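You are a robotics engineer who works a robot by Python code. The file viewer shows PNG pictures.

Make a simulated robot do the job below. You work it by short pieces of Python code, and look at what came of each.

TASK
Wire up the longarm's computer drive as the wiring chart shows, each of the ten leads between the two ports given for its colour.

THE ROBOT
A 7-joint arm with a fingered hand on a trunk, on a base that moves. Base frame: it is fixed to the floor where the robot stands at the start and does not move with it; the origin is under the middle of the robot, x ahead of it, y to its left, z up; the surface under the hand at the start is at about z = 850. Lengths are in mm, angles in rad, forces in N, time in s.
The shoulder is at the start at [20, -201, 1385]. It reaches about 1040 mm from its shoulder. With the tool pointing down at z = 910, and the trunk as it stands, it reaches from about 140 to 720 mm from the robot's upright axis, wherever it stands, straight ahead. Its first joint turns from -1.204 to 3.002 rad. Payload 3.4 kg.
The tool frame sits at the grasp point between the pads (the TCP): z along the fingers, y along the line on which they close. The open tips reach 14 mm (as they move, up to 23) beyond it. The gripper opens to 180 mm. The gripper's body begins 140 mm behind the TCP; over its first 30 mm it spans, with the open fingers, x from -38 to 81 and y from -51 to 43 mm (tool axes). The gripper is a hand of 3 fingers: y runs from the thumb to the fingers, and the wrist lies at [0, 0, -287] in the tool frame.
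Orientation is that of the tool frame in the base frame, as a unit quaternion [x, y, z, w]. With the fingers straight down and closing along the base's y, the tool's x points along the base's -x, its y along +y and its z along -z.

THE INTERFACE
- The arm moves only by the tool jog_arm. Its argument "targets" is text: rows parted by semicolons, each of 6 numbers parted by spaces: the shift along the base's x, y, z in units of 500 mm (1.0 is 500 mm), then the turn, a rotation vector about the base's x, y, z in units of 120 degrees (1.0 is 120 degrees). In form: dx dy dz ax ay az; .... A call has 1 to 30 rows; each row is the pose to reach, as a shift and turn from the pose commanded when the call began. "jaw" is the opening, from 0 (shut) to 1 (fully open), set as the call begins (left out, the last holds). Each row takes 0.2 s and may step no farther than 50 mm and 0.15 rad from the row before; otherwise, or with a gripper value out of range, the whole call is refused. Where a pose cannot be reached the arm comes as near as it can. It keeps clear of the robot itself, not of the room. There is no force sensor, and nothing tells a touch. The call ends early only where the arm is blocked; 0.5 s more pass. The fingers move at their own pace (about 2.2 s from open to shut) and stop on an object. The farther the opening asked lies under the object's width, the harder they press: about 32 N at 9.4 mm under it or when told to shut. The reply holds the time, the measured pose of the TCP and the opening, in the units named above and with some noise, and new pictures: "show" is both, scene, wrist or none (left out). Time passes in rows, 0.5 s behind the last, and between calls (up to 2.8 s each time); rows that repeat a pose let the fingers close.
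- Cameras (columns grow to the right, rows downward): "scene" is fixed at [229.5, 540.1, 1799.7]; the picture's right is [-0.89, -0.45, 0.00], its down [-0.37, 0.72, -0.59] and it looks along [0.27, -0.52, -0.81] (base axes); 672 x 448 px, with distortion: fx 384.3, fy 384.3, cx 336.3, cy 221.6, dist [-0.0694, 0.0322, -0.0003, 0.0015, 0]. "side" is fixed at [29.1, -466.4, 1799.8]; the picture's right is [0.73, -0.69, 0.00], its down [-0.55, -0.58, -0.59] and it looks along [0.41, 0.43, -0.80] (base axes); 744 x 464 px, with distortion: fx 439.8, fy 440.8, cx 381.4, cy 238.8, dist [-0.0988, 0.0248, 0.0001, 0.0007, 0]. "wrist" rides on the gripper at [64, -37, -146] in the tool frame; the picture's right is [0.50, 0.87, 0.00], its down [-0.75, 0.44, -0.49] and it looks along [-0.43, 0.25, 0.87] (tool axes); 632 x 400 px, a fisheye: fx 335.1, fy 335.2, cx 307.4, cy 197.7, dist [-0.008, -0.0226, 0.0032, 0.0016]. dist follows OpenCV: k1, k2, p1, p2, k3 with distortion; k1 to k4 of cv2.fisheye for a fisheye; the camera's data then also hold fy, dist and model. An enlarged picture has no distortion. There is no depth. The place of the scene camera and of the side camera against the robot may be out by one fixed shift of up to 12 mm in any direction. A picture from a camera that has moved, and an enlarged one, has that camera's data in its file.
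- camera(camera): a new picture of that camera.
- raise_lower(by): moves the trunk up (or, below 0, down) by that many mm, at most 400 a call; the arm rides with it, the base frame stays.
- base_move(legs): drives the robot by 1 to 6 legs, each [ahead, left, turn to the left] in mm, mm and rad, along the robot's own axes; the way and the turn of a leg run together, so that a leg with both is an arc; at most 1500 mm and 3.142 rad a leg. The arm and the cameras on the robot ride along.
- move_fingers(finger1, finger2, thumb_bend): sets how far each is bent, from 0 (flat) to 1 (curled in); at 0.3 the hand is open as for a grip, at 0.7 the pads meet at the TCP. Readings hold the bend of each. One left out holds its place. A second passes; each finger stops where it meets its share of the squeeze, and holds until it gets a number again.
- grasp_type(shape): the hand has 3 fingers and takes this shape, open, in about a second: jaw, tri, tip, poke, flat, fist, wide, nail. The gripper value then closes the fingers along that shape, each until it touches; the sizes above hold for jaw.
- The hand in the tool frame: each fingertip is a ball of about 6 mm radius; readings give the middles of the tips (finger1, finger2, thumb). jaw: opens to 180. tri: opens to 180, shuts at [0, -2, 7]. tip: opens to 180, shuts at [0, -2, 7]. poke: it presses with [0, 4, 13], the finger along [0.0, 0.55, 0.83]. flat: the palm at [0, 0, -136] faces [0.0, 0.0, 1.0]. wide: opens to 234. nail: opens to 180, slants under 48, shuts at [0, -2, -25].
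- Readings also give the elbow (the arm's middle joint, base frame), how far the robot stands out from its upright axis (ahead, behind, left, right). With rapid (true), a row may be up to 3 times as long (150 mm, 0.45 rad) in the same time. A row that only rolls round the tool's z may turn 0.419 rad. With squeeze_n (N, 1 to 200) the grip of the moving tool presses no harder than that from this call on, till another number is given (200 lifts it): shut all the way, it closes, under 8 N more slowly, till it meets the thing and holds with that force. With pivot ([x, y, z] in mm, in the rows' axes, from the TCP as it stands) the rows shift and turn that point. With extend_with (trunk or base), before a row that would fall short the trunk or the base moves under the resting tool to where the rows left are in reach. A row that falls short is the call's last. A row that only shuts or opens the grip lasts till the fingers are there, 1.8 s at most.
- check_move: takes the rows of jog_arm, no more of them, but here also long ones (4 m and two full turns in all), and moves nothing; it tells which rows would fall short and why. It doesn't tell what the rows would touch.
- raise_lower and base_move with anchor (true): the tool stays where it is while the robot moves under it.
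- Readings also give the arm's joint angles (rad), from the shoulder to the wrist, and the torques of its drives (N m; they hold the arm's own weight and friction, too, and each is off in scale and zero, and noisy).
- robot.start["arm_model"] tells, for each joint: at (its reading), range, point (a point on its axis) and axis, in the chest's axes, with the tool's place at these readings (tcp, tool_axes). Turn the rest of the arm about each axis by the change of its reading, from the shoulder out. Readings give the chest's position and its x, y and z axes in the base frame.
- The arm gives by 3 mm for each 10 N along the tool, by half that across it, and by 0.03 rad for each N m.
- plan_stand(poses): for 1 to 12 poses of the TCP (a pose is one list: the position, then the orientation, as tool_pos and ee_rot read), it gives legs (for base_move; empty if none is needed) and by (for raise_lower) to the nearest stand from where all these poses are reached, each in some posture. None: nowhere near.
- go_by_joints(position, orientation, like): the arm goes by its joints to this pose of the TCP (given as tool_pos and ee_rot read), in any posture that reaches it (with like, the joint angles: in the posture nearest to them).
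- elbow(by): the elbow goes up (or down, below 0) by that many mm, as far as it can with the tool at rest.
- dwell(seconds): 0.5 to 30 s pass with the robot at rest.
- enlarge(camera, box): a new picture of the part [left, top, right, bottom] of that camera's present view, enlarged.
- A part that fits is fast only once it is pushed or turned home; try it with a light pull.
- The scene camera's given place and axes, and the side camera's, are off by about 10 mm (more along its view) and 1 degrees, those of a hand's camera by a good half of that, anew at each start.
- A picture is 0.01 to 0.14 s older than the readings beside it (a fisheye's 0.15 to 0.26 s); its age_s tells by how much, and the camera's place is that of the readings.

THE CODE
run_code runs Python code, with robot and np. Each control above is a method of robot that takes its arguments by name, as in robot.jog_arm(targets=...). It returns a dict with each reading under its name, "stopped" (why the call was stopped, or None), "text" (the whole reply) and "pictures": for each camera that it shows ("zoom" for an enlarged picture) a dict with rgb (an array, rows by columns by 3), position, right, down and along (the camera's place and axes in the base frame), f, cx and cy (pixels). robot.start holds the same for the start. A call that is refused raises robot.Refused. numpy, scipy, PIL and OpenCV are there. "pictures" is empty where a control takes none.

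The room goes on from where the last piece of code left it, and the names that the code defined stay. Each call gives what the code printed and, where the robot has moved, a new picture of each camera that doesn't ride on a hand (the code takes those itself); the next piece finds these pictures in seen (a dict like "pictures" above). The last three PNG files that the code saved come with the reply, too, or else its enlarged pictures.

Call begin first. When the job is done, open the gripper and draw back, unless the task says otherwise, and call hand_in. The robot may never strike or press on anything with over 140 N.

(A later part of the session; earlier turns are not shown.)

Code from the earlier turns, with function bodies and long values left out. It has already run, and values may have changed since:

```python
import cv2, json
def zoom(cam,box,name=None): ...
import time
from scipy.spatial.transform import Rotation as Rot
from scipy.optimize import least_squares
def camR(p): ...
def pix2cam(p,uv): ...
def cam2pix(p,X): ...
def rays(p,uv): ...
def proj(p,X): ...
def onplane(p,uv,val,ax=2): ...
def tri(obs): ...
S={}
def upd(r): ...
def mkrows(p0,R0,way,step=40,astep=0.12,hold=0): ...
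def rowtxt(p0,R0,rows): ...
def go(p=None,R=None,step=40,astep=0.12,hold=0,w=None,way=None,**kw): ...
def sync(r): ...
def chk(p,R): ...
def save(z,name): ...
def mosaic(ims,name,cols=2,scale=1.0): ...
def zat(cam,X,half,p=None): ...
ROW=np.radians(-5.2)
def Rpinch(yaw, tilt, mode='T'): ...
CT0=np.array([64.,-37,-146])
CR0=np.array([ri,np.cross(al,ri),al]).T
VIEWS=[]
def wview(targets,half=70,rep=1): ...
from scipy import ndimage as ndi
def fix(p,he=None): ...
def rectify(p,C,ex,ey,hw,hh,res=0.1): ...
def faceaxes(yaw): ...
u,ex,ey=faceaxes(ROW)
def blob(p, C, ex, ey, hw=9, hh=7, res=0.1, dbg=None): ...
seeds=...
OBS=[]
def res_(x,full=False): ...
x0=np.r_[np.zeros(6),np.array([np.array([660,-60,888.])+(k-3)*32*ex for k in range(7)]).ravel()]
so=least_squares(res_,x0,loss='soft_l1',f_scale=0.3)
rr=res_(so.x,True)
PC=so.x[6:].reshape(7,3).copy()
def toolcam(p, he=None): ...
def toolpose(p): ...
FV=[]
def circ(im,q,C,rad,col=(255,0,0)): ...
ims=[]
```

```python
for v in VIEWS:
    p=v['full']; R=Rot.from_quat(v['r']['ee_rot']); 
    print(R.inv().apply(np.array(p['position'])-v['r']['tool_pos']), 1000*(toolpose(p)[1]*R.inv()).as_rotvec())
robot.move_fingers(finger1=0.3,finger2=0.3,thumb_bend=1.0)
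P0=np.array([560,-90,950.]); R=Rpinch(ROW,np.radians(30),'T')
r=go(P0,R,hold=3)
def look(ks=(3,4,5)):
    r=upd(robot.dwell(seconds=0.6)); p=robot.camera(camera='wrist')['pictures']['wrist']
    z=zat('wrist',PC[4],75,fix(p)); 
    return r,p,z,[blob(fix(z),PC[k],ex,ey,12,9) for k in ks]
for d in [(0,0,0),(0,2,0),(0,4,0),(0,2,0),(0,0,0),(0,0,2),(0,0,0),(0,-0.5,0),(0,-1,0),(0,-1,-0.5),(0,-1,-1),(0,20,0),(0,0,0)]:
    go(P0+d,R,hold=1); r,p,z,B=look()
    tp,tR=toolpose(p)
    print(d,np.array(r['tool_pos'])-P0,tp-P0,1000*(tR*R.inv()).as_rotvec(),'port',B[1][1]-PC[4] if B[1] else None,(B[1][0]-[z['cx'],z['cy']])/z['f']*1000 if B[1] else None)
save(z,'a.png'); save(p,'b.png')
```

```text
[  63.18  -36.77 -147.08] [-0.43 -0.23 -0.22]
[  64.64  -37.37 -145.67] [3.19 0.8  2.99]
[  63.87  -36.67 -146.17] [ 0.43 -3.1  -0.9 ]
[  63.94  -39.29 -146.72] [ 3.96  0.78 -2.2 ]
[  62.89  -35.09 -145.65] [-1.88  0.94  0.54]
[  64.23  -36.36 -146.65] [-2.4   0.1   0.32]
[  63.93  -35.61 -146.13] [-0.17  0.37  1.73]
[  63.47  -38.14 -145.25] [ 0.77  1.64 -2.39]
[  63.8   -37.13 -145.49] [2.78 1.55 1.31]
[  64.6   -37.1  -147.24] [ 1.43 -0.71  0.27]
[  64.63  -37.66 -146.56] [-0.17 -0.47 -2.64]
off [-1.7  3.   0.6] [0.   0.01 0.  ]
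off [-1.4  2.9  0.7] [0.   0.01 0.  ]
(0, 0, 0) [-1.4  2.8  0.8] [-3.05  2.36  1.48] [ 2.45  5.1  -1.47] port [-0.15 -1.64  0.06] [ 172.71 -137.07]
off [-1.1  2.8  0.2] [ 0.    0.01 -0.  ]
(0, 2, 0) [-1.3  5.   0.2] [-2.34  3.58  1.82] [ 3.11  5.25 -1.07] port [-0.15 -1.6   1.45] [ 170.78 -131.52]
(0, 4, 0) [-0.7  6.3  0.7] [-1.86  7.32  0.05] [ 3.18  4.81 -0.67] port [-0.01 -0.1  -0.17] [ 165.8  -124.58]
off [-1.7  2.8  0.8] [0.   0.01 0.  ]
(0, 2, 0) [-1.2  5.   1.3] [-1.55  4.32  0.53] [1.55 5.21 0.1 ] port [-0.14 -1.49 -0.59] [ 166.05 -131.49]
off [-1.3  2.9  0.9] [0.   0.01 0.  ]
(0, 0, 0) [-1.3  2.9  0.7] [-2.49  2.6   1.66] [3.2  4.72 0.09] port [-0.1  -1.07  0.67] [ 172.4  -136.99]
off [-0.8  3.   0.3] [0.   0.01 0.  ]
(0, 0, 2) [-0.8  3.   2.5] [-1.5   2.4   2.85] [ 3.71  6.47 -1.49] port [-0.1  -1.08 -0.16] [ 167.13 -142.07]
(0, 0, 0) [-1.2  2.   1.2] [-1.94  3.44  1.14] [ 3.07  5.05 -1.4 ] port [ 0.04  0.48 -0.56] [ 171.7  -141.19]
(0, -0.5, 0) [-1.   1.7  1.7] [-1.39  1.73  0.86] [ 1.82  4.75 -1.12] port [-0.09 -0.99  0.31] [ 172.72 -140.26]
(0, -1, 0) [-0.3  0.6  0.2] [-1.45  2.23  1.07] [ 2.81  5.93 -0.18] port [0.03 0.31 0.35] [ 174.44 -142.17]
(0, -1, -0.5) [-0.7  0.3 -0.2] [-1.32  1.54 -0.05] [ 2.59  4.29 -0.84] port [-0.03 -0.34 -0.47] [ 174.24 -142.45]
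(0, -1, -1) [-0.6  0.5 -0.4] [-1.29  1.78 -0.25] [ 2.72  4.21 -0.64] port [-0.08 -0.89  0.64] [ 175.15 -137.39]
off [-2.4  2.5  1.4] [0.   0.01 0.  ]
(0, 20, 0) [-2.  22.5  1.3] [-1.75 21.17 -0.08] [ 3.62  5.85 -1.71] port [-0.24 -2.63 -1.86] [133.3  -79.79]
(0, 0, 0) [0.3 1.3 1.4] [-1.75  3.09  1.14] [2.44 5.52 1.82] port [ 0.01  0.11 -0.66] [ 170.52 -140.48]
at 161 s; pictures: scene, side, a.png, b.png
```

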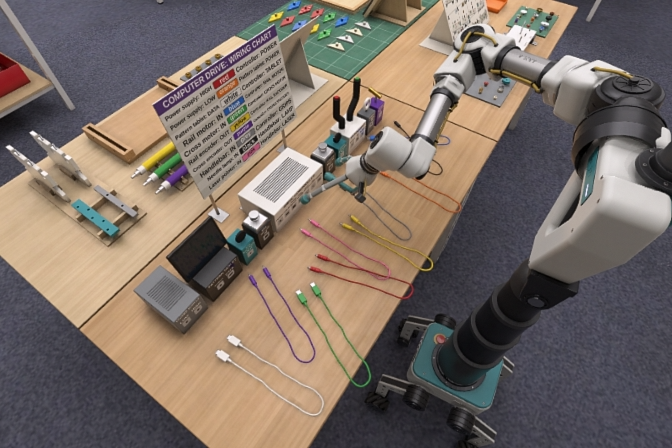

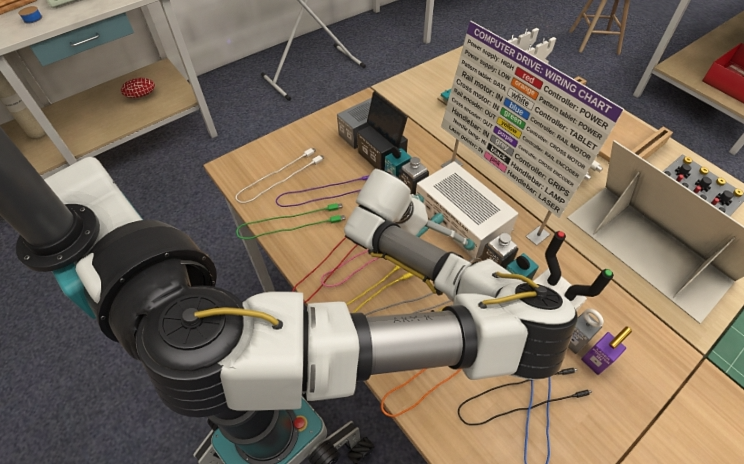

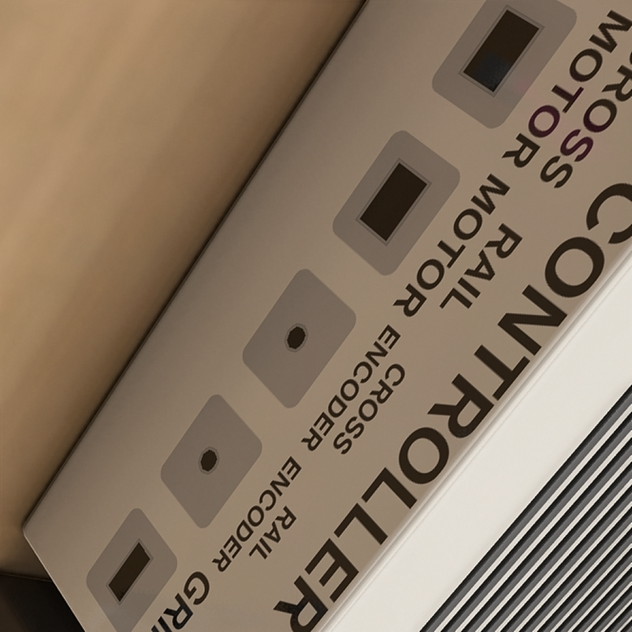

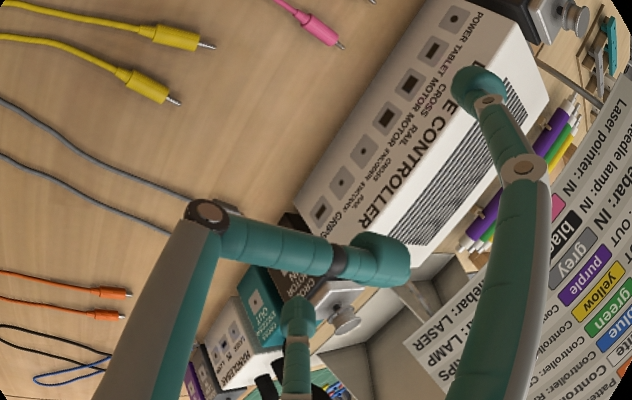

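```python
def r_of_b(b): return 96+(b-0.3)*(6.3-96)/0.4 if b<0.5 else 51.5+(b-0.5)*(6.3-51.5)/0.2
def b_of_gap(g):
    rr=(g/2+6)/0.866; return 0.5+(rr-51.5)*0.2/(6.3-51.5)
def pinchpt(g,mode='T'):
    rr=(g/2+6)/0.866; v=np.array([0,rr/2,7.])
    if mode=='F': v=Rot.from_rotvec([0,0,np.radians(120)]).apply(v)
    return v
R=Rpinch(ROW,np.radians(30),'T')
go([470,-260,950],R)
b=b_of_gap(16); print(b); r=robot.move_fingers(finger1=b,finger2=b); r=robot.dwell(seconds=1); print(r['fingertips'])
off=R.apply(pinchpt(16))
go(np.array([470,-260,875])-off,R,step=15,hold=2)
for zc in [870,866,864,862,860,858,856,854,852,850]:
    r=go(np.array([470,-260,zc])-off,R,hold=1)
    T=np.array(r['fingertips']); W=np.array(r['tool_pos'])+Rot.from_quat(r['ee_rot']).apply(T)
    print(zc,np.array(r['tool_pos'])-S['p'],W[:2,2],T[:2].ravel(),r['joint torques'])
    if zc==862: tq0=np.array(r['joint torques'])
    if zc<862 and abs(r['joint torques'][0]-tq0[0])>6: break
p=robot.camera(camera='wrist')['pictures']['wrist']; save(zat('wrist',[0,8,7],70,toolcam(p)),'a.png')
save(zat('scene',[470,-260,880],36),'b.png');save(zat('side',[470,-260,880],38),'c.png')
r=go(np.array([470,-260,880])-off,R,hold=1)
```

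```text
0.6563438860389543
[[15.3, 8.8, 8.6], [-16.3, 9.7, 7.5], [-0.5, 52.6, -37.8]]
870 [-1.14  1.65  0.58] [869.5  870.88] [ 15.3   8.8   8.6 -16.3   9.7   7.5] [11.04, 5.93, 7.06, 2.4, -1.32, -0.07, 0.09]
off [-0.94  3.25  1.18] [ 0.    0.01 -0.  ]
866 [-0.94  3.25  1.18] [866.11 867.48] [ 15.3   8.8   8.6 -16.3   9.7   7.5] [11.1, 7.0, 6.72, 2.71, -1.28, -0.06, -0.03]
864 [-0.14  1.05  1.18] [864.11 865.48] [ 15.3   8.8   8.6 -16.3   9.7   7.5] [11.17, 5.79, 7.11, 2.88, -1.27, -0.22, 0.07]
862 [0.56 0.45 1.08] [862.   863.38] [ 15.3   8.8   8.6 -16.3   9.7   7.5] [11.26, 7.15, 6.26, 2.26, -1.3, -0.06, 0.04]
860 [-1.24  1.75  0.28] [859.2  860.58] [ 15.3   8.8   8.6 -16.3   9.7   7.5] [11.22, 6.09, 6.5, 2.62, -1.27, -0.05, 0.11]
off [-1.54  2.25  1.58] [0.   0.01 0.  ]
858 [-1.54  2.25  1.58] [858.5  859.88] [ 15.3   8.8   8.6 -16.3   9.7   7.5] [11.34, 5.94, 6.81, 2.45, -1.25, -0.05, 0.07]
856 [-1.44  1.65  0.68] [857.21 857.31] [ 15.4   8.8   6.8 -15.4   8.8   6.6] [10.84, 5.95, 5.96, 2.4, -0.66, -0.14, 0.04]
off [0.26 1.25 3.08] [ 0. -0.  0.]
854 [0.26 1.25 3.08] [858.86 857.81] [ 17.3  10.9   6.6 -15.1   8.7   6.5] [9.0, 5.73, 5.22, 2.04, 0.01, 0.14, 0.09]
off [-1.54  3.15  7.48] [-0. -0. -0.]
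852 [-1.54  3.15  7.48] [859.08 859.22] [ 14.    8.1   7.5 -15.   10.7   8.9] [6.65, 6.52, 2.77, 1.18, 1.82, 0.38, 0.03]
off [-0.44  1.95  7.48] [ 0.   -0.01 -0.  ]
850 [-0.44  1.95  7.48] [857.5  857.14] [ 12.    5.7   5.7 -14.9   9.3   8.2] [3.98, 6.13, 1.27, 0.83, 2.75, 0.67, 0.07]
at 174 s; pictures: scene, side, a.png, b.png, c.png
```

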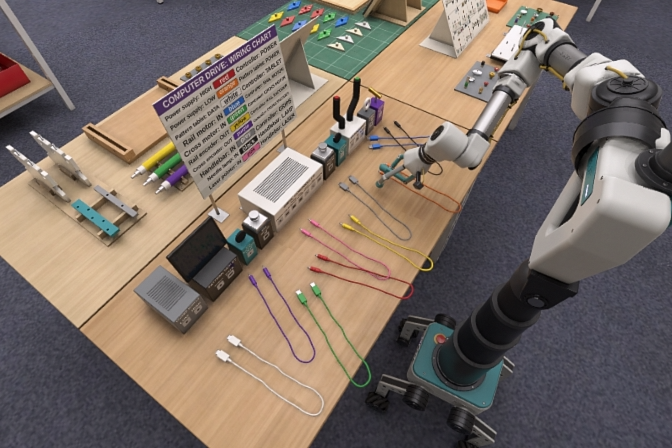

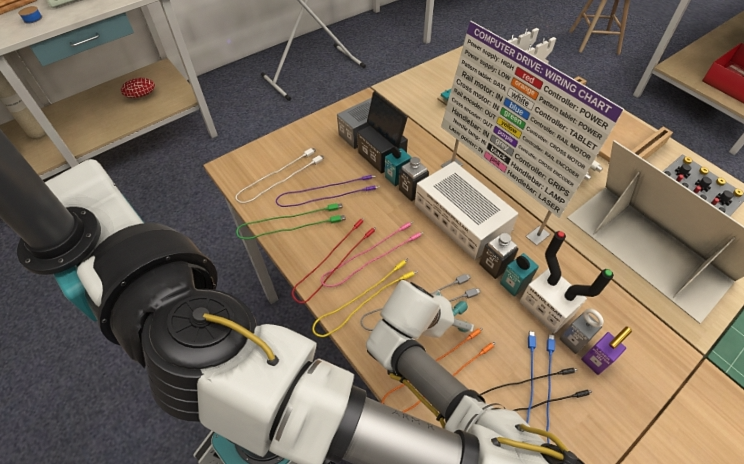

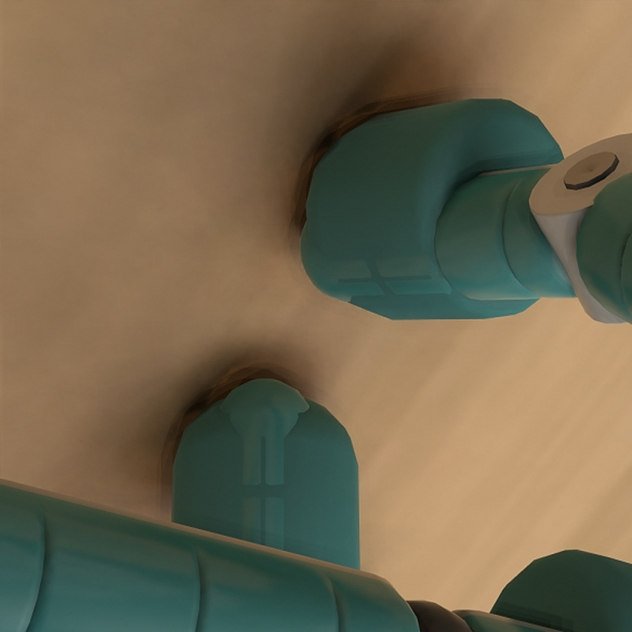

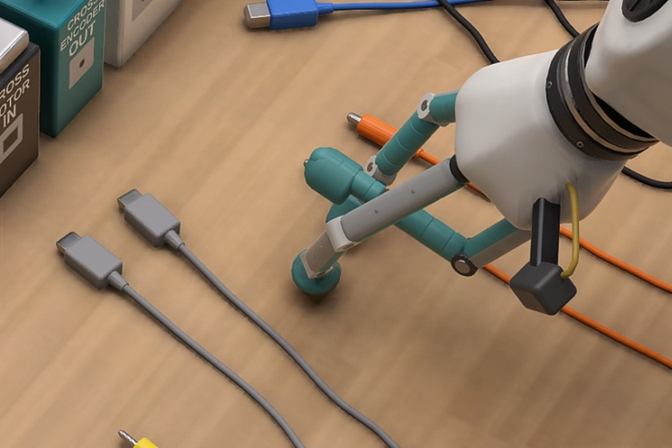

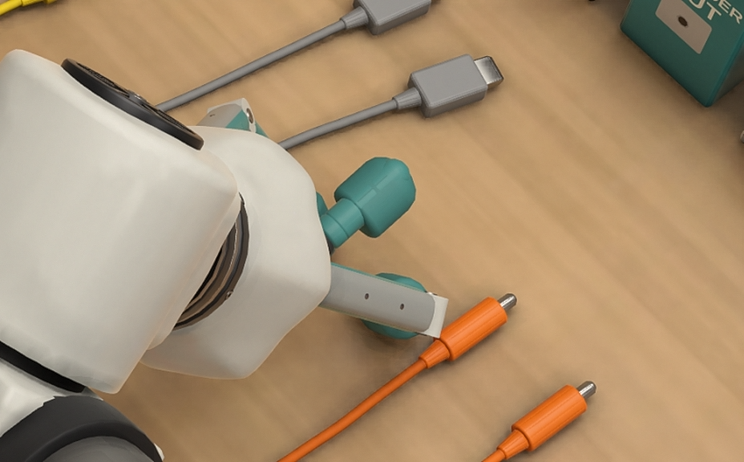

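```python
def Rcamdown(az):
    # camera looks straight down; the hand's body lies toward azimuth az from the camera
    d=np.array([np.cos(az),np.sin(az),0]); al=np.array([0,0,-1.]); Rc=np.array([np.cross(d,al),d,al]).T
    return Rot.from_matrix(Rc@CR0.T)
def grid(im,xs,ys,stepmm=5):
    im=im.copy()
    for v in np.arange(np.ceil(xs[0]/stepmm)*stepmm,xs[-1],stepmm):
        i=int(round((v-xs[0])/(xs[1]-xs[0]))); im[:8,i]=255; cv2.putText(im,'%d'%v,(i-8,20),0,0.35,(255,255,255),1)
    for v in np.arange(np.ceil(ys[0]/stepmm)*stepmm,ys[-1],stepmm):
        i=int(round((v-ys[0])/(ys[1]-ys[0]))); im[i,:8]=255; cv2.putText(im,'%d'%v,(10,i+4),0,0.35,(255,255,255),1)
    return im
go(S['p']+[0,0,80]); robot.move_fingers(finger1=0.45,finger2=0.45,thumb_bend=0.45)
R=Rcamdown(np.radians(-90)); print(R.apply([0,0,1]),R.apply(CT0))
TV={}
for nm,c in [('grey',(575,-215)),('orange',(500,-335)),('yellow',(505,-100)),('green',(545,130))]:
    P=np.array([c[0],c[1],1110])-R.apply(CT0)
    t=chk(P,R)
    if not t.startswith('every'): print(nm,t); continue
    go(P,R,hold=2); robot.dwell(seconds=0.6); p=robot.camera(camera='wrist')['pictures']['wrist']
    TV[nm]=(p,zat('wrist',[c[0],c[1],856],75,fix(p)))
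mosaic([TV[k][1] for k in TV],'a.png'); mosaic([TV[k][0] for k in TV],'b.png')
```

```text
off [-1.44  4.15  1.88] [0. 0. 0.]
[-0.    0.49 -0.87] [ -0.04  -7.55 163.47]
off [-0.54  3.25  0.07] [0.   0.01 0.01]
off [-1.04  2.95  1.07] [0.   0.01 0.01]
at 189 s; pictures: scene, side, a.png, b.png
```

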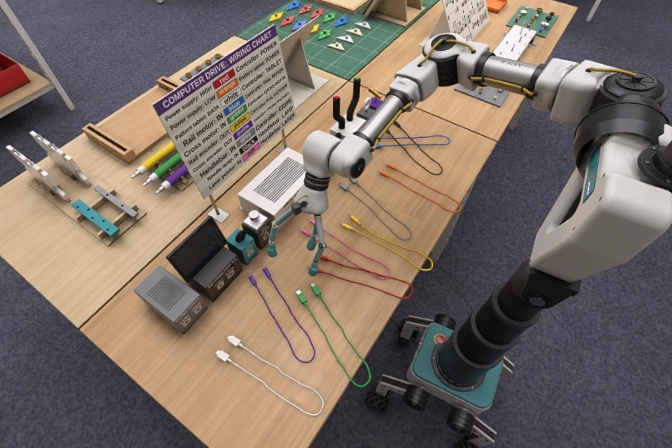

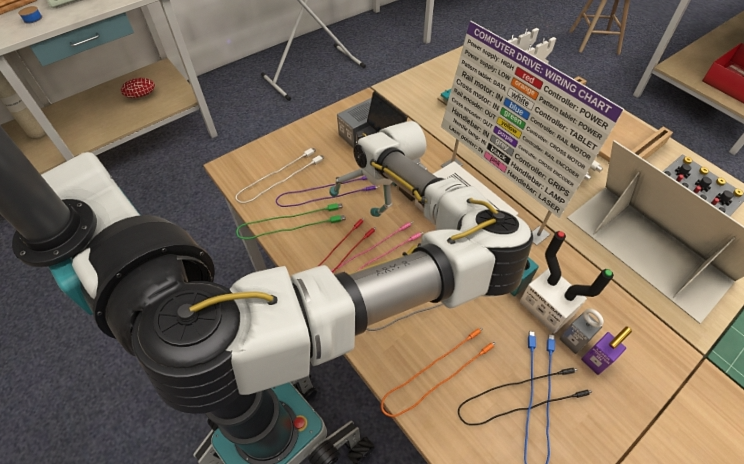

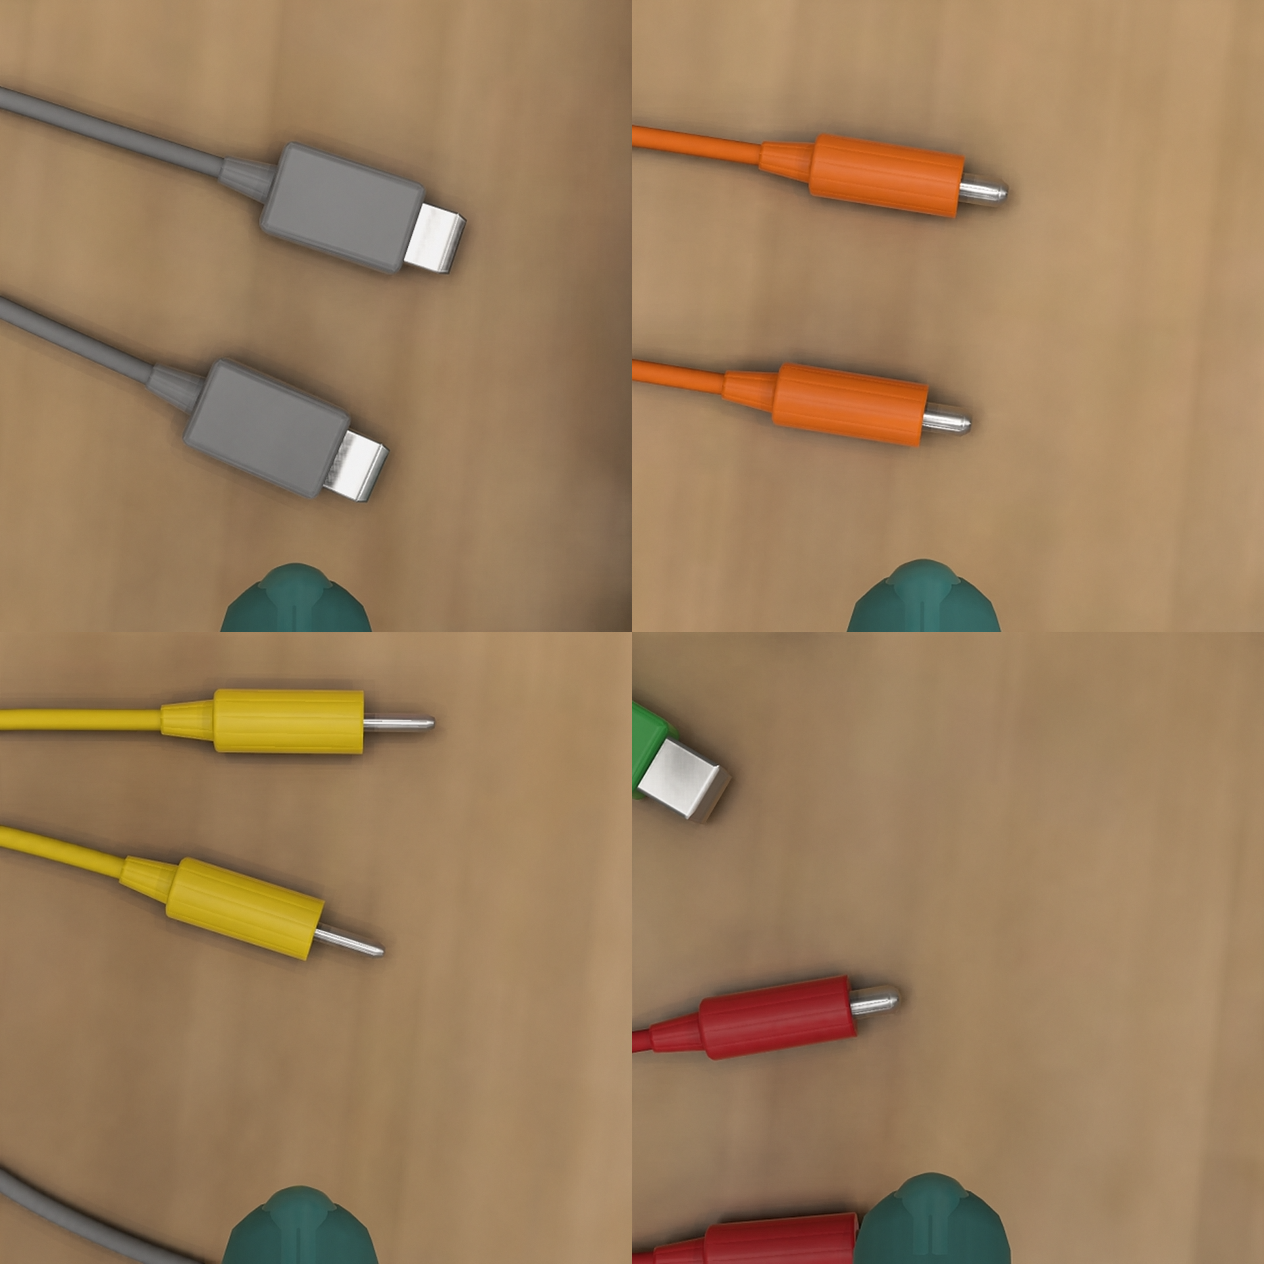

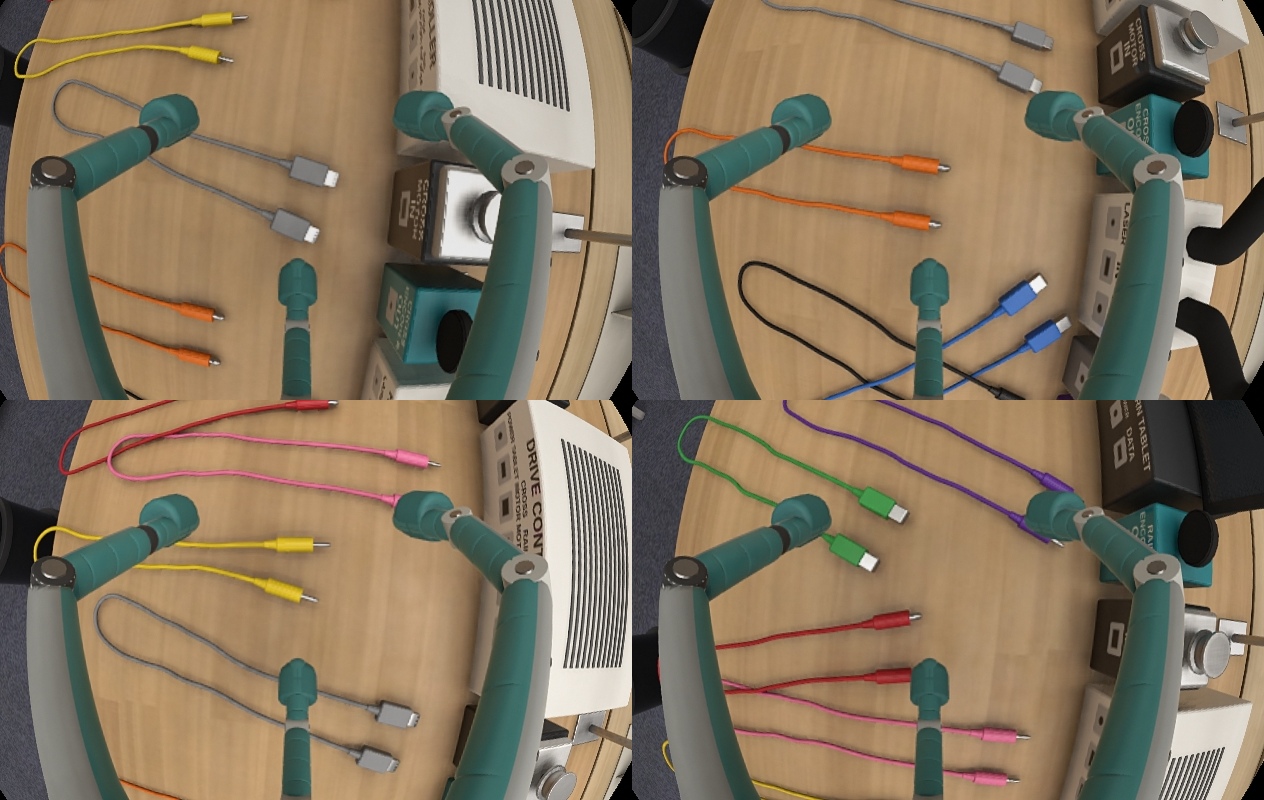

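```python
def pp(z,uv,h): return onplane(fix(z),uv,h)
z=TV['yellow'][1]; X=pp(z,[(214,89),(363,90),(435,91),(161,88),(290,57),(290,120),(400,81),(400,100)],856); print('jack',X); print(np.linalg.norm(X[1]-X[0]),np.linalg.norm(X[2]-X[1]),np.linalg.norm(X[3]-X[0]),np.linalg.norm(X[5]-X[4]),np.linalg.norm(X[7]-X[6]))
z=TV['orange'][1]; X=pp(z,[(180,164),(328,187),(377,194),(128,156),(258,144),(249,207)],856); print('barrel',X); print(np.linalg.norm(X[1]-X[0]),np.linalg.norm(X[2]-X[1]),np.linalg.norm(X[3]-X[0]),np.linalg.norm(X[5]-X[4]))
z=TV['grey'][1]; X=pp(z,[(272,183),(413,233),(459,248),(222,167),(357,163),(327,250),(424,203),(404,261)],857); print('usba',X); print(np.linalg.norm(X[1]-X[0]),np.linalg.norm(X[2]-X[1]),np.linalg.norm(X[3]-X[0]),np.linalg.norm(X[5]-X[4]),np.linalg.norm(X[7]-X[6]))
p=TV['green'][0]; c=onplane(fix(p),[(238,130)],856)[0]; print(c)
z=zat('wrist',c,60,fix(p)); TV['green2']=(p,z); save(z,'a.png')
for k in (0,1,2,4):
    print(k,[np.round(blob(fix(o[2]),onplane(fix(o[2]),[o[3]],PC[k][0],0)[0],ex,ey)[2],2) for o in OBS if o[1]==k][:6])
d=PC[6]-PC[0]; print(np.linalg.norm(d)/6,np.degrees(np.arctan2(d[0],-d[1])))
```

```text
jack [[484.64 -55.94 856.  ]
 [513.31 -56.14 856.  ]
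 [527.18 -56.35 856.  ]
 [474.45 -55.74 856.  ]
 [499.26 -49.77 856.  ]
 [499.25 -61.92 856.  ]
 [520.44 -54.41 856.  ]
 [520.43 -58.08 856.  ]]
28.675492101150187 13.872150116209209 10.191776748459418 12.151982002229266 3.6667149771572944
barrel [[ 473.39 -305.88  856.  ]
 [ 501.71 -310.34  856.  ]
 [ 511.1  -311.71  856.  ]
 [ 463.44 -304.32  856.  ]
 [ 488.33 -302.07  856.  ]
 [ 486.58 -314.15  856.  ]]
28.675539276437583 9.483152667400894 10.065782369985543 12.203410999532464
usba [[ 566.18 -188.91  857.  ]
 [ 593.18 -198.55  857.  ]
 [ 602.   -201.44  857.  ]
 [ 556.61 -185.83  857.  ]
 [ 582.48 -185.1   857.  ]
 [ 576.69 -201.78  857.  ]
 [ 595.31 -192.8   857.  ]
 [ 591.44 -203.92  857.  ]]
28.67021392043681 9.277548114607484 10.055021372169604 17.657800788878212 11.774171636954252
[493.13 188.95 856.  ]
0 [array([5.86, 5.79]), array([5.89, 5.8 ]), array([5.82, 5.78]), array([5.92, 5.82]), array([5.83, 5.78]), array([5.87, 5.82])]
1 [array([13.48,  5.85]), array([13.61,  5.88]), array([13.32,  5.86]), array([13.67,  5.9 ]), array([13.38,  5.86]), array([13.52,  5.83])]
2 [array([13.24,  9.31]), array([13.33,  9.25]), array([13.07,  9.21]), array([13.05,  9.2 ]), array([13.35,  9.31]), array([13.13,  9.26])]
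4 [array([4.16, 4.04]), array([4.19, 4.02]), array([4.1 , 3.97]), array([4.2 , 4.04]), array([4.15, 4.01]), array([4.14, 4.03])]
33.48357639349316 -6.097027919199047
at 189 s; pictures: a.png
```

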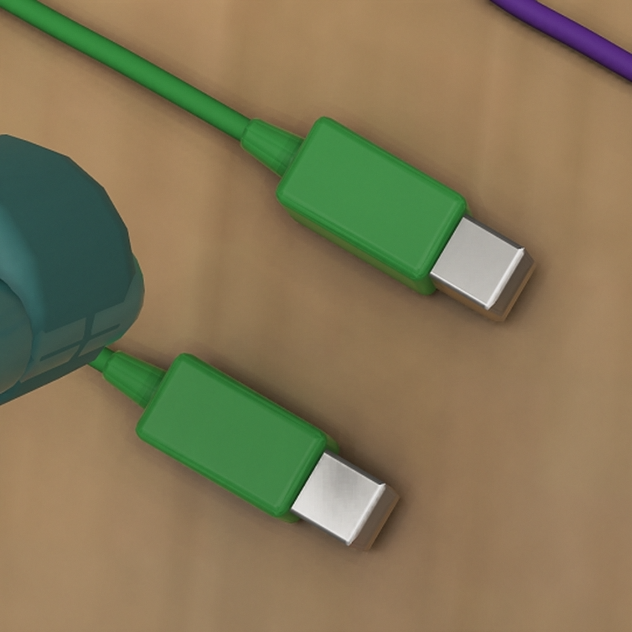

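```python
from scipy.spatial import ConvexHull
def ring(x,r,n=32): t=np.arange(n)*2*np.pi/n; return np.c_[np.full(n,x),r*np.cos(t),r*np.sin(t)]
def rect(x,w,h): return np.array([[x,a*w/2,b*h/2] for a in(-1,1) for b in(-1,1)])
def rbox(L,w,h,r):
    D=np.array([[a,b,c] for a in(0,.5,1) for b in(0,.5,1) for c in(0,.5,1) if a+b+c>0.9]); D=D/np.linalg.norm(D,axis=1)[:,None]; D=np.unique(np.round(D,4),axis=0)
    out=[]
    for sx in(-1,1):
        for sy in(-1,1):
            for sz in(-1,1):
                s=np.array([sx,sy,sz]); out.append(s*(np.array([L,w,h])/2-r)+s*D*r+[-L/2,0,0])
    return np.vstack(out)
DIM={'jack':dict(L=28.6,w=12.1,h=12.1,l=13.9,pw=3.5,ph=3.5,c=1.8),'barrel':dict(L=28.6,w=12.1,h=12.1,l=9.5,pw=5.5,ph=5.5,c=1.8),
     'usba':dict(L=28.6,w=17.6,h=9,l=9.3,pw=12,ph=4.5,c=1.5),'usbb':dict(L=28.6,w=16,h=12,l=14,pw=11.8,ph=8,c=2)}
def parts(kind,d=None):
    d=d or DIM[kind]; L=d['L']
    if kind in('jack','barrel'):
        r=d['w']/2; body=np.vstack([ring(0,r-0.15),ring(-0.2,r),ring(-L+1.2,r),ring(-L+0.35,r-0.35),ring(-L,r-1.2)])
        pin=np.vstack([ring(0,d['pw']/2),ring(d['l']-d['c'],d['pw']/2),ring(d['l'],d['pw']/4)])
    else:
        body=rbox(L,d['w'],d['h'],1.6)
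        pin=np.vstack([rect(0,d['pw'],d['ph']),rect(d['l']-d['c'],d['pw'],d['ph']),rect(d['l'],d['pw']-d['c']*1.2,d['ph']-d['c']*1.2)])
    rel=np.vstack([ring(-L,3.6,16),ring(-L-10,2.6,16)])
    return [body,pin,rel]
KIND=dict(red='barrel',orange='barrel',black='barrel',purple='jack',yellow='jack',pink='jack',white='usba',grey='usba',blue='usbb',green='usbb')
def pproj(q,X):
    c=(X-q['position'])@camR(q); return c[...,:2]/c[...,2:]*q['f']+[q['cx'],q['cy']]
def silh(q,PT,o,R,sp=5,use=(0,1,2)):
    polys=[];H=[]
    for V in PT:
        uv=pproj(q,o+R.apply(V)); h=ConvexHull(uv).vertices; H.append((V[h],uv[h])); polys.append(uv[h].astype(np.float32))
    P=[];N=[];I=[]
    for k in use:
        V,uv=H[k]; V2=np.roll(V,-1,0); e=np.roll(uv,-1,0)-uv; ln=np.linalg.norm(e,axis=1); cs=np.r_[0,np.cumsum(ln)]
        for s in np.arange(sp/2,cs[-1],sp):
            i=min(np.searchsorted(cs,s)-1,len(ln)-1); t=(s-cs[i])/ln[i]; x=uv[i]+t*e[i]
            if any(cv2.pointPolygonTest(polys[j],(float(x[0]),float(x[1])),True)>-2 for j in range(len(PT)) if j!=k): continue
            X=V[i]+t*(V2[i]-V[i])
            if k==2 and X[0]<PT[2][:,0].min()+0.3: continue
            P.append(X); N.append([e[i,1]/ln[i],-e[i,0]/ln[i]]); I.append(k)
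    return np.array(P),np.array(N),np.array(I),polys
def prep(q,sig=1.0):
    lab=cv2.cvtColor(q['rgb'].astype(np.float32)/255,cv2.COLOR_RGB2Lab); lab[...,0]*=0.8
    lab=cv2.GaussianBlur(lab,(0,0),sig)
    teal=(lab[...,1]<-8)&(lab[...,2]<6)&(lab[...,2]>-12)
    teal=ndi.binary_opening(teal,iterations=3)
    return lab,cv2.Sobel(lab,-1,1,0,scale=1/8),cv2.Sobel(lab,-1,0,1,scale=1/8),teal
def samp(im,uv):
    sh=uv.shape[:-1]; u=uv.reshape(-1,2).astype(np.float32); out=[]
    for i in range(0,len(u),30000):
        out.append(cv2.remap(im,u[i:i+30000,None,0].copy(),u[i:i+30000,None,1].copy(),cv2.INTER_LINEAR).reshape(-1,im.shape[2] if im.ndim==3 else 1))
    return np.vstack(out).reshape(*sh,-1)
def gmag(G,uv,N): return np.linalg.norm(samp(G[1],uv)*N[...,:1]+samp(G[2],uv)*N[...,1:],axis=-1)
def match(q,G,P,N,o,R,s,mask=None):
    uv=pproj(q,o+R.apply(P)); ts=np.arange(-s,s+0.01,0.25)
    pts=uv[:,None]+ts[None,:,None]*N[:,None]; g=gmag(G,pts,np.broadcast_to(N[:,None],pts.shape))
    w=g*np.exp(-0.5*(ts/(0.8*s))**2); j=w.argmax(1); ii=np.arange(len(j))
    for it in range(6):
        jl=np.clip(j-1,0,len(ts)-1); jr=np.clip(j+1,0,len(ts)-1); j=np.where(g[ii,jl]>g[ii,j],jl,np.where(g[ii,jr]>g[ii,j],jr,j))
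    ok=(g[ii,j]>1.0)&(j>0)&(j<len(ts)-1)
    tl=G[3].astype(np.float32) if mask is None else mask.astype(np.float32)
    ok&=samp(tl,uv-N*(s+1))[:,0]<0.5
    H,W=tl.shape; ok&=(uv[:,0]>s)&(uv[:,1]>s)&(uv[:,0]<W-s)&(uv[:,1]<H-s)
    return pts[ii,j],ok,np.minimum(g[ii,j],4)/4
def Rypr(a): return Rot.from_euler('ZYX',a)
def fitplug(q,kind,x0,sig,F=None,coarse=None,ss=(8,5,3,2.5),mask=None,use=(0,1,2)):
    # x=[x,y,z,yaw,pitch,roll] of the plug's grip-side origin (front of body) in frame F=(o,R)
    PT=parts(kind); G=prep(q); x=np.array(x0,float); x0=x.copy(); sig=np.array(sig,float)
    Fo,FR=F if F else (np.zeros(3),Rot.identity())
    pose=lambda x:(Fo+FR.apply(x[:3]),FR*Rypr(x[3:]))
    if coarse:
        G2=prep(q,2.5); best=(-1,None)
        for da in coarse['ang']:
            xx=x+np.r_[0,0,0,da]; o,R=pose(xx); P,N,I,_=silh(q,PT,o,R,8,use)
            D=coarse['pos']; uv=pproj(q,(o+R.apply(P))[None]+FR.apply(D)[:,None]); sc=np.sqrt(np.minimum(gmag(G2,uv,np.broadcast_to(N,uv.shape)),4)).mean(1)
            j=sc.argmax()
            if sc[j]>best[0]: best=(sc[j],xx+np.r_[D[j],0,0,0])
        x=best[1]
    for s in ss:
        for it in range(2):
            o,R=pose(x); P,N,I,polys=silh(q,PT,o,R,4,use); M,ok,w=match(q,G,P,N,o,R,s,mask)
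            def f(x):
                o,R=pose(x); e=((pproj(q,o+R.apply(P[ok]))-M[ok])*N[ok]).sum(1)
                return np.r_[np.sign(e)*np.sqrt(np.log1p((e/(s/4))**2))*(s/4)*np.sqrt(w[ok])*0.5,(x-x0)/sig]
            so=least_squares(f,x,x_scale=[1,1,1,.02,.02,.02],method='lm'); x=so.x
    o,R=pose(x); e=((pproj(q,o+R.apply(P))-M)*N).sum(1)
    im=q['rgb'].copy()
    for pl in silh(q,PT,o,R,4)[3]: cv2.polylines(im,[np.round(pl*16).astype(np.int32)],True,(0,255,255),1,cv2.LINE_AA,4)
    good=ok&(abs(e)<1)
    for m in M[good]: cv2.circle(im,(int(round(m[0])),int(round(m[1]))),1,(255,0,255),-1)
    return dict(x=x,o=o,R=R,good=good.mean(),rms=np.sqrt((e[good]**2).mean()),im=im,sd=np.sqrt(np.diag(np.linalg.inv(so.jac.T@so.jac))))
def fittable(q,col,xy,yawdeg,rng=8,arng=20,z=None):
    k=KIND[col]; g=np.arange(-rng,rng+.1,1.0); D=np.array([[a,b,0] for a in g for b in g])
    return fitplug(q,k,[xy[0],xy[1],z or 850+DIM[k]['h']/2,np.radians(yawdeg),0,0],[20,20,0.05,1,0.005,0.005],coarse=dict(ang=[np.array([np.radians(a),0,0]) for a in np.arange(-arng,arng+.1,4)],pos=D))
def fx(f): return '%s ypr %s good %.2f rms %.2f'%(f['x'][:3],np.degrees(f['x'][3:]),f['good'],f['rms'])
ims=[]
for nm,col,xy,yw in [('grey','grey',(590,-196),-15),('orange','orange',(500,-308),-5),('yellow','yellow',(510,-54),5),('green2','green',(515,190),-25)]:
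    t=time.time(); f=fittable(fix(TV[nm][1]),col,xy,yw,rng=12); print(fx(f),time.time()-t); ims.append(f['im'][:400])
mosaic(ims,'a.png')
```

```text
[ 593.2  -197.87  854.5 ] ypr [-17.93   0.01  -0.03] good 0.59 rms 0.52 0.8921298980712891
[ 501.6  -310.25  856.05] ypr [-9.17 -0.01  0.  ] good 0.82 rms 0.47 0.42185330390930176
[513.2  -56.09 856.05] ypr [-0.49  0.    0.01] good 0.80 rms 0.41 0.47870302200317383
[511.18 204.15 856.  ] ypr [-30.55   0.01  -0.13] good 0.63 rms 0.48 0.6716639995574951
at 189 s; pictures: a.png
```

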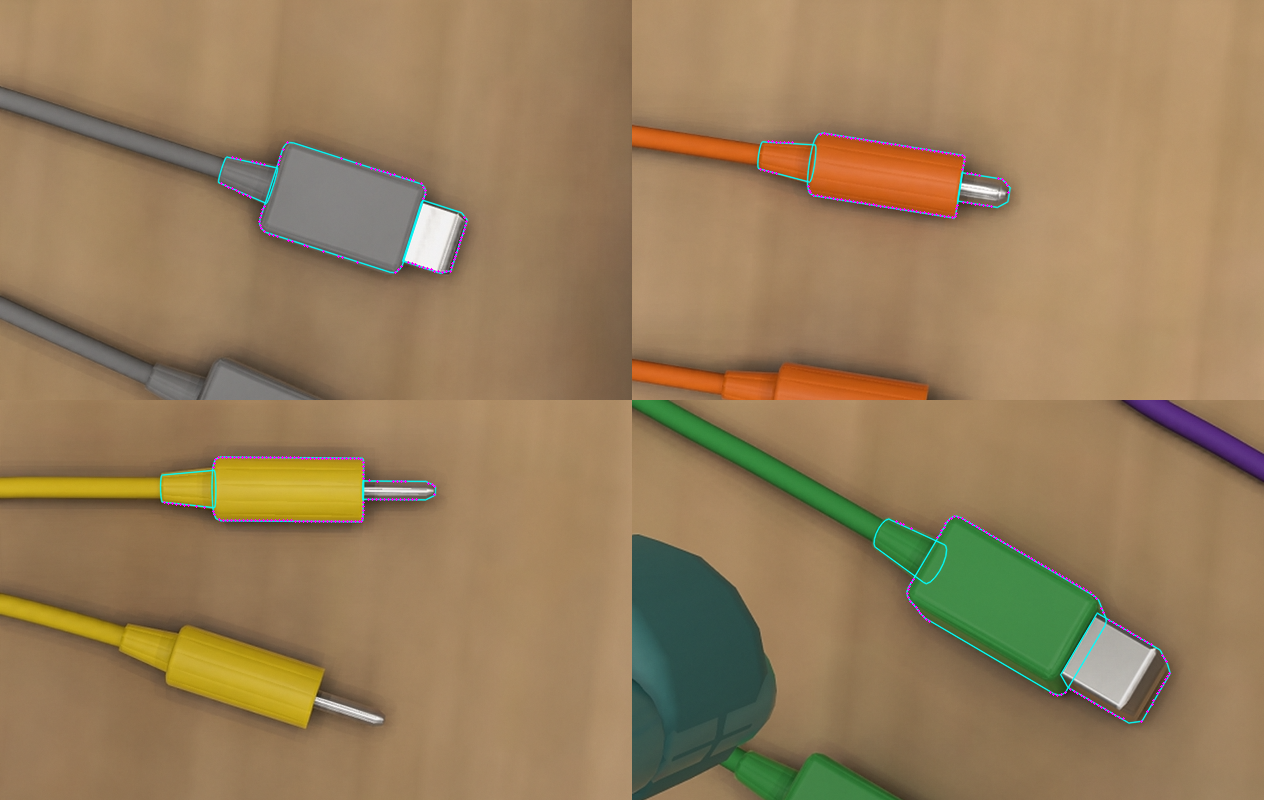

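```python
S['p']=S['p']+[-0.9,2.2,0.8]; S['R']=Rot.from_rotvec([0.002,0.004,0])*S['R']
MODE='F'; TILT=np.radians(30); GB=17.0   # grip 17 mm behind the body's front
def fingers(gap=None,b=None):
    b=float(b if b is not None else b_of_gap(gap))
    r=robot.move_fingers(finger2=b,thumb_bend=b) if MODE=='F' else robot.move_fingers(finger1=b,finger2=b)
    return upd(r)
def GR(): return Rpinch(0,TILT,MODE).inv()     # grip frame (x forward, z up) in the tool
def gripF(col): return pinchpt(DIM[KIND[col]]['w'],MODE),GR()
def toolfor(pin,yaw,col,pitch=0):
    R=Rpinch(yaw,TILT-pitch,MODE); return np.array(pin,float)-R.apply(gripF(col)[0]),R
def shot(X,half=60,tool=False,wait=0.6):
    if wait: upd(robot.dwell(seconds=wait))
    p=robot.camera(camera='wrist')['pictures']['wrist']
    return p,zat('wrist',X,half,toolcam(p) if tool else fix(p))
def udir(yaw): return np.array([np.cos(yaw),np.sin(yaw),0])
go(S['p']+[0,0,30])
robot.move_fingers(finger1=0.3,finger2=0.3,thumb_bend=0.3); robot.move_fingers(finger1=1.0); robot.dwell(seconds=1.0)
r=fingers(gap=28); print(r['fingertips'])
col='grey'; o=np.array([593.2,-197.9,854.5]); yaw=np.radians(-17.9)
pin=o-GB*udir(yaw)
P,R=toolfor(pin+[0,0,120],yaw,col); print(chk(P,R)); go(P,R)
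P,R=toolfor(pin+[0,0,30],yaw,col); r=go(P,R,hold=1); print(r['joint angles'],r['fingertips'])
p,z=shot(o-10*udir(yaw)); f=fittable(fix(z),col,o[:2],np.degrees(yaw),rng=5,arng=8); print(fx(f))
mosaic([f['im'],p],'a.png')
```

```text
[[-37.2, -22.7, -69.1], [-22.5, 11.9, 8.4], [0.7, -25.2, 7.0]]
every row is in reach
fingertips at the last pose, as now bent (base frame): [[570.0, -191.0, 1058.0], [588.0, -174.0, 976.0], [574.0, -215.0, 976.0]]
[1.429, 0.763, -2.169, 2.068, 0.539, -1.21, -0.066] [[-38.7, -21.6, -69.3], [-21.3, 12.1, 7.0], [0.7, -25.2, 7.0]]
[ 598.01 -194.45  854.5 ] ypr [-17.86   0.05   0.02] good 0.37 rms 0.47
at 201 s; pictures: scene, side, a.png
```

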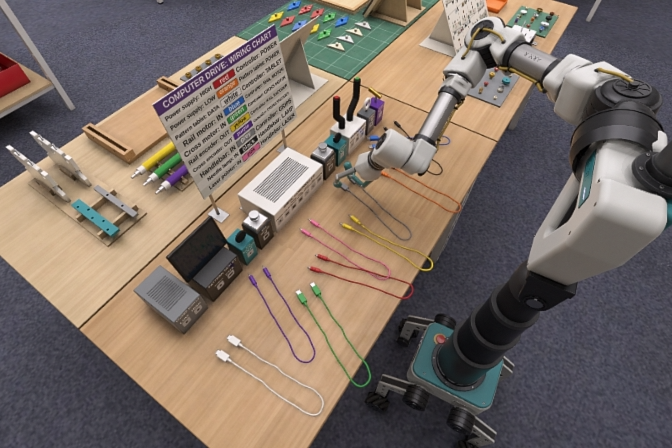

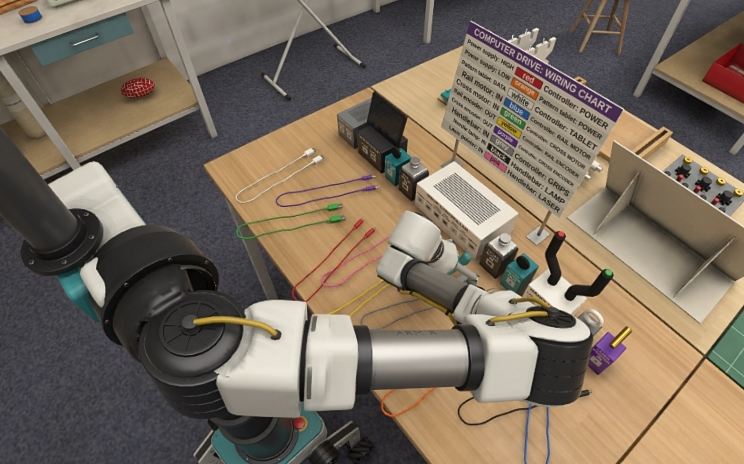

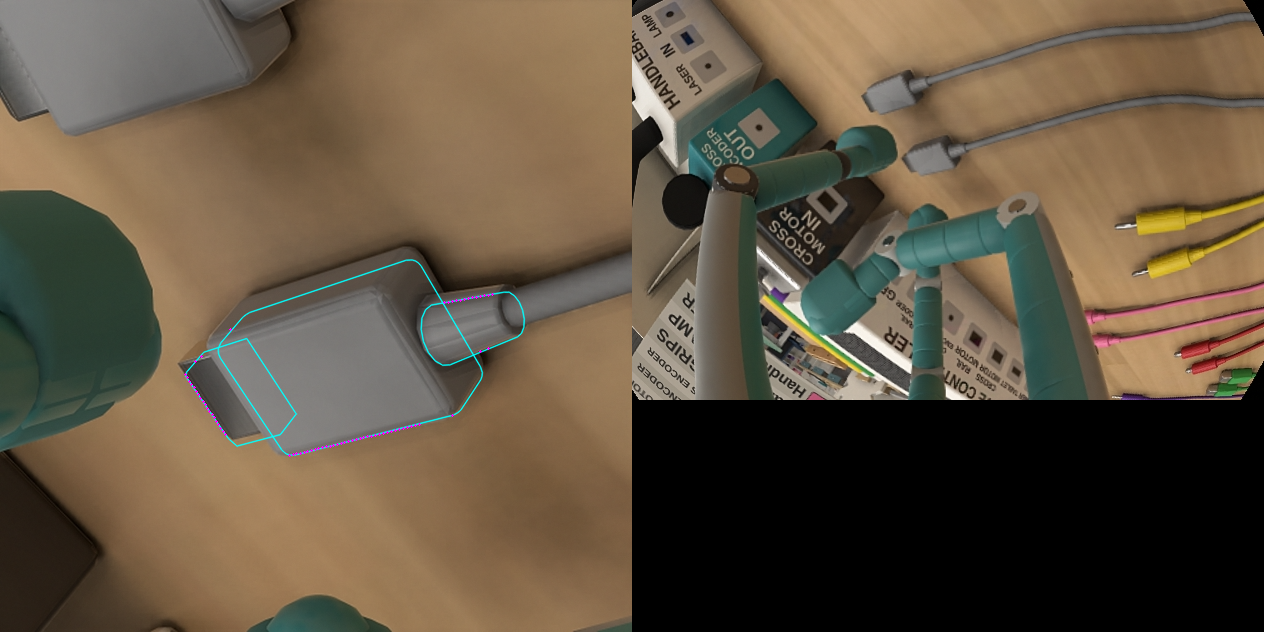

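```python
def fitdims(qs,kind,xs,names,free=(0,1,2,3),shared=True,ss=(10,6,4,3,2.5)):
    # joint fit of sizes and pose(s); xs: one pose, or one per picture
    d=dict(DIM[kind]); Gs=[prep(q) for q in qs]; xs=[np.array(x,float) for x in xs]; free=list(free)
    def unpack(v):
        dd=dict(d); dd.update(zip(names,v[:len(names)])); 
        if kind in('jack','barrel'): dd['h']=dd['w']
        X=[]
        for i,x in enumerate(xs):
            x=x.copy(); x[free]=v[len(names)+i*len(free):][:len(free)]; X.append(x)
        return dd,(X*len(qs) if len(X)==1 else X)
    v=np.r_[[d[n] for n in names],np.concatenate([x[free] for x in xs])]
    for s in ss:
        for it in range(2):
            dd,X=unpack(v); PT=parts(kind,dd); dat=[]
            for q,G,x in zip(qs,Gs,X):
                o,R=x[:3],Rypr(x[3:]); P,N,I,polys=silh(q,PT,o,R,4); M,ok,w=match(q,G,P,N,o,R,s); dat.append((M[ok],N[ok],I[ok],w[ok]))
            def f(v):
                dd,X=unpack(v); PT=parts(kind,dd); out=[]
                for q,x,(M,N,I,w) in zip(qs,X,dat):
                    o,R=x[:3],Rypr(x[3:]); e=np.zeros(len(M))
                    for k in range(3):
                        m=I==k; e[m]=(pproj(q,o+R.apply(PT[k]))@N[m].T).max(0)-(M[m]*N[m]).sum(1)
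                    out.append(e*np.sqrt(w))
                return np.concatenate(out)
            v=least_squares(f,v,loss='cauchy',f_scale=s/4,x_scale='jac',max_nfev=15).x
    dd,X=unpack(v); ims=[]
    for q,x in zip(qs,X):
        im=q['rgb'].copy()
        for pl in silh(q,parts(kind,dd),x[:3],Rypr(x[3:]),4)[3]: cv2.polylines(im,[np.round(pl*16).astype(np.int32)],True,(0,255,255),1,cv2.LINE_AA,4)
        ims.append(im)
    return dd,X,ims
DIM['usba']['h']=12
f=fittable(fix(z),col,o[:2],np.degrees(yaw),rng=5,arng=8); print(fx(f))
f2=fittable(fix(TV['grey'][1]),col,o[:2],np.degrees(yaw),rng=5,arng=8); print(fx(f2))
dd,X,ims=fitdims([fix(z),fix(TV['grey'][1])],'usba',[f['x'],f2['x']],['L','w','h','l','pw','ph'],free=(0,1,3))
print({k:round(float(v),2) for k,v in dd.items()},X); mosaic(ims,'a.png')
```

```text
[ 595.92 -195.59  856.01] ypr [-18.02  -0.03  -0.06] good 0.58 rms 0.54
[ 591.94 -197.63  856.  ] ypr [-18.09  -0.    -0.03] good 0.75 rms 0.43
{'L': 28.11, 'w': 17.84, 'h': 11.33, 'l': 8.14, 'pw': 11.16, 'ph': 6.54, 'c': 1.5} [array([ 595.86, -196.1 ,  856.01,   -0.35,   -0.  ,   -0.  ]), array([ 592.91, -198.07,  856.  ,   -0.32,   -0.  ,   -0.  ])]
at 201 s; pictures: a.png
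```

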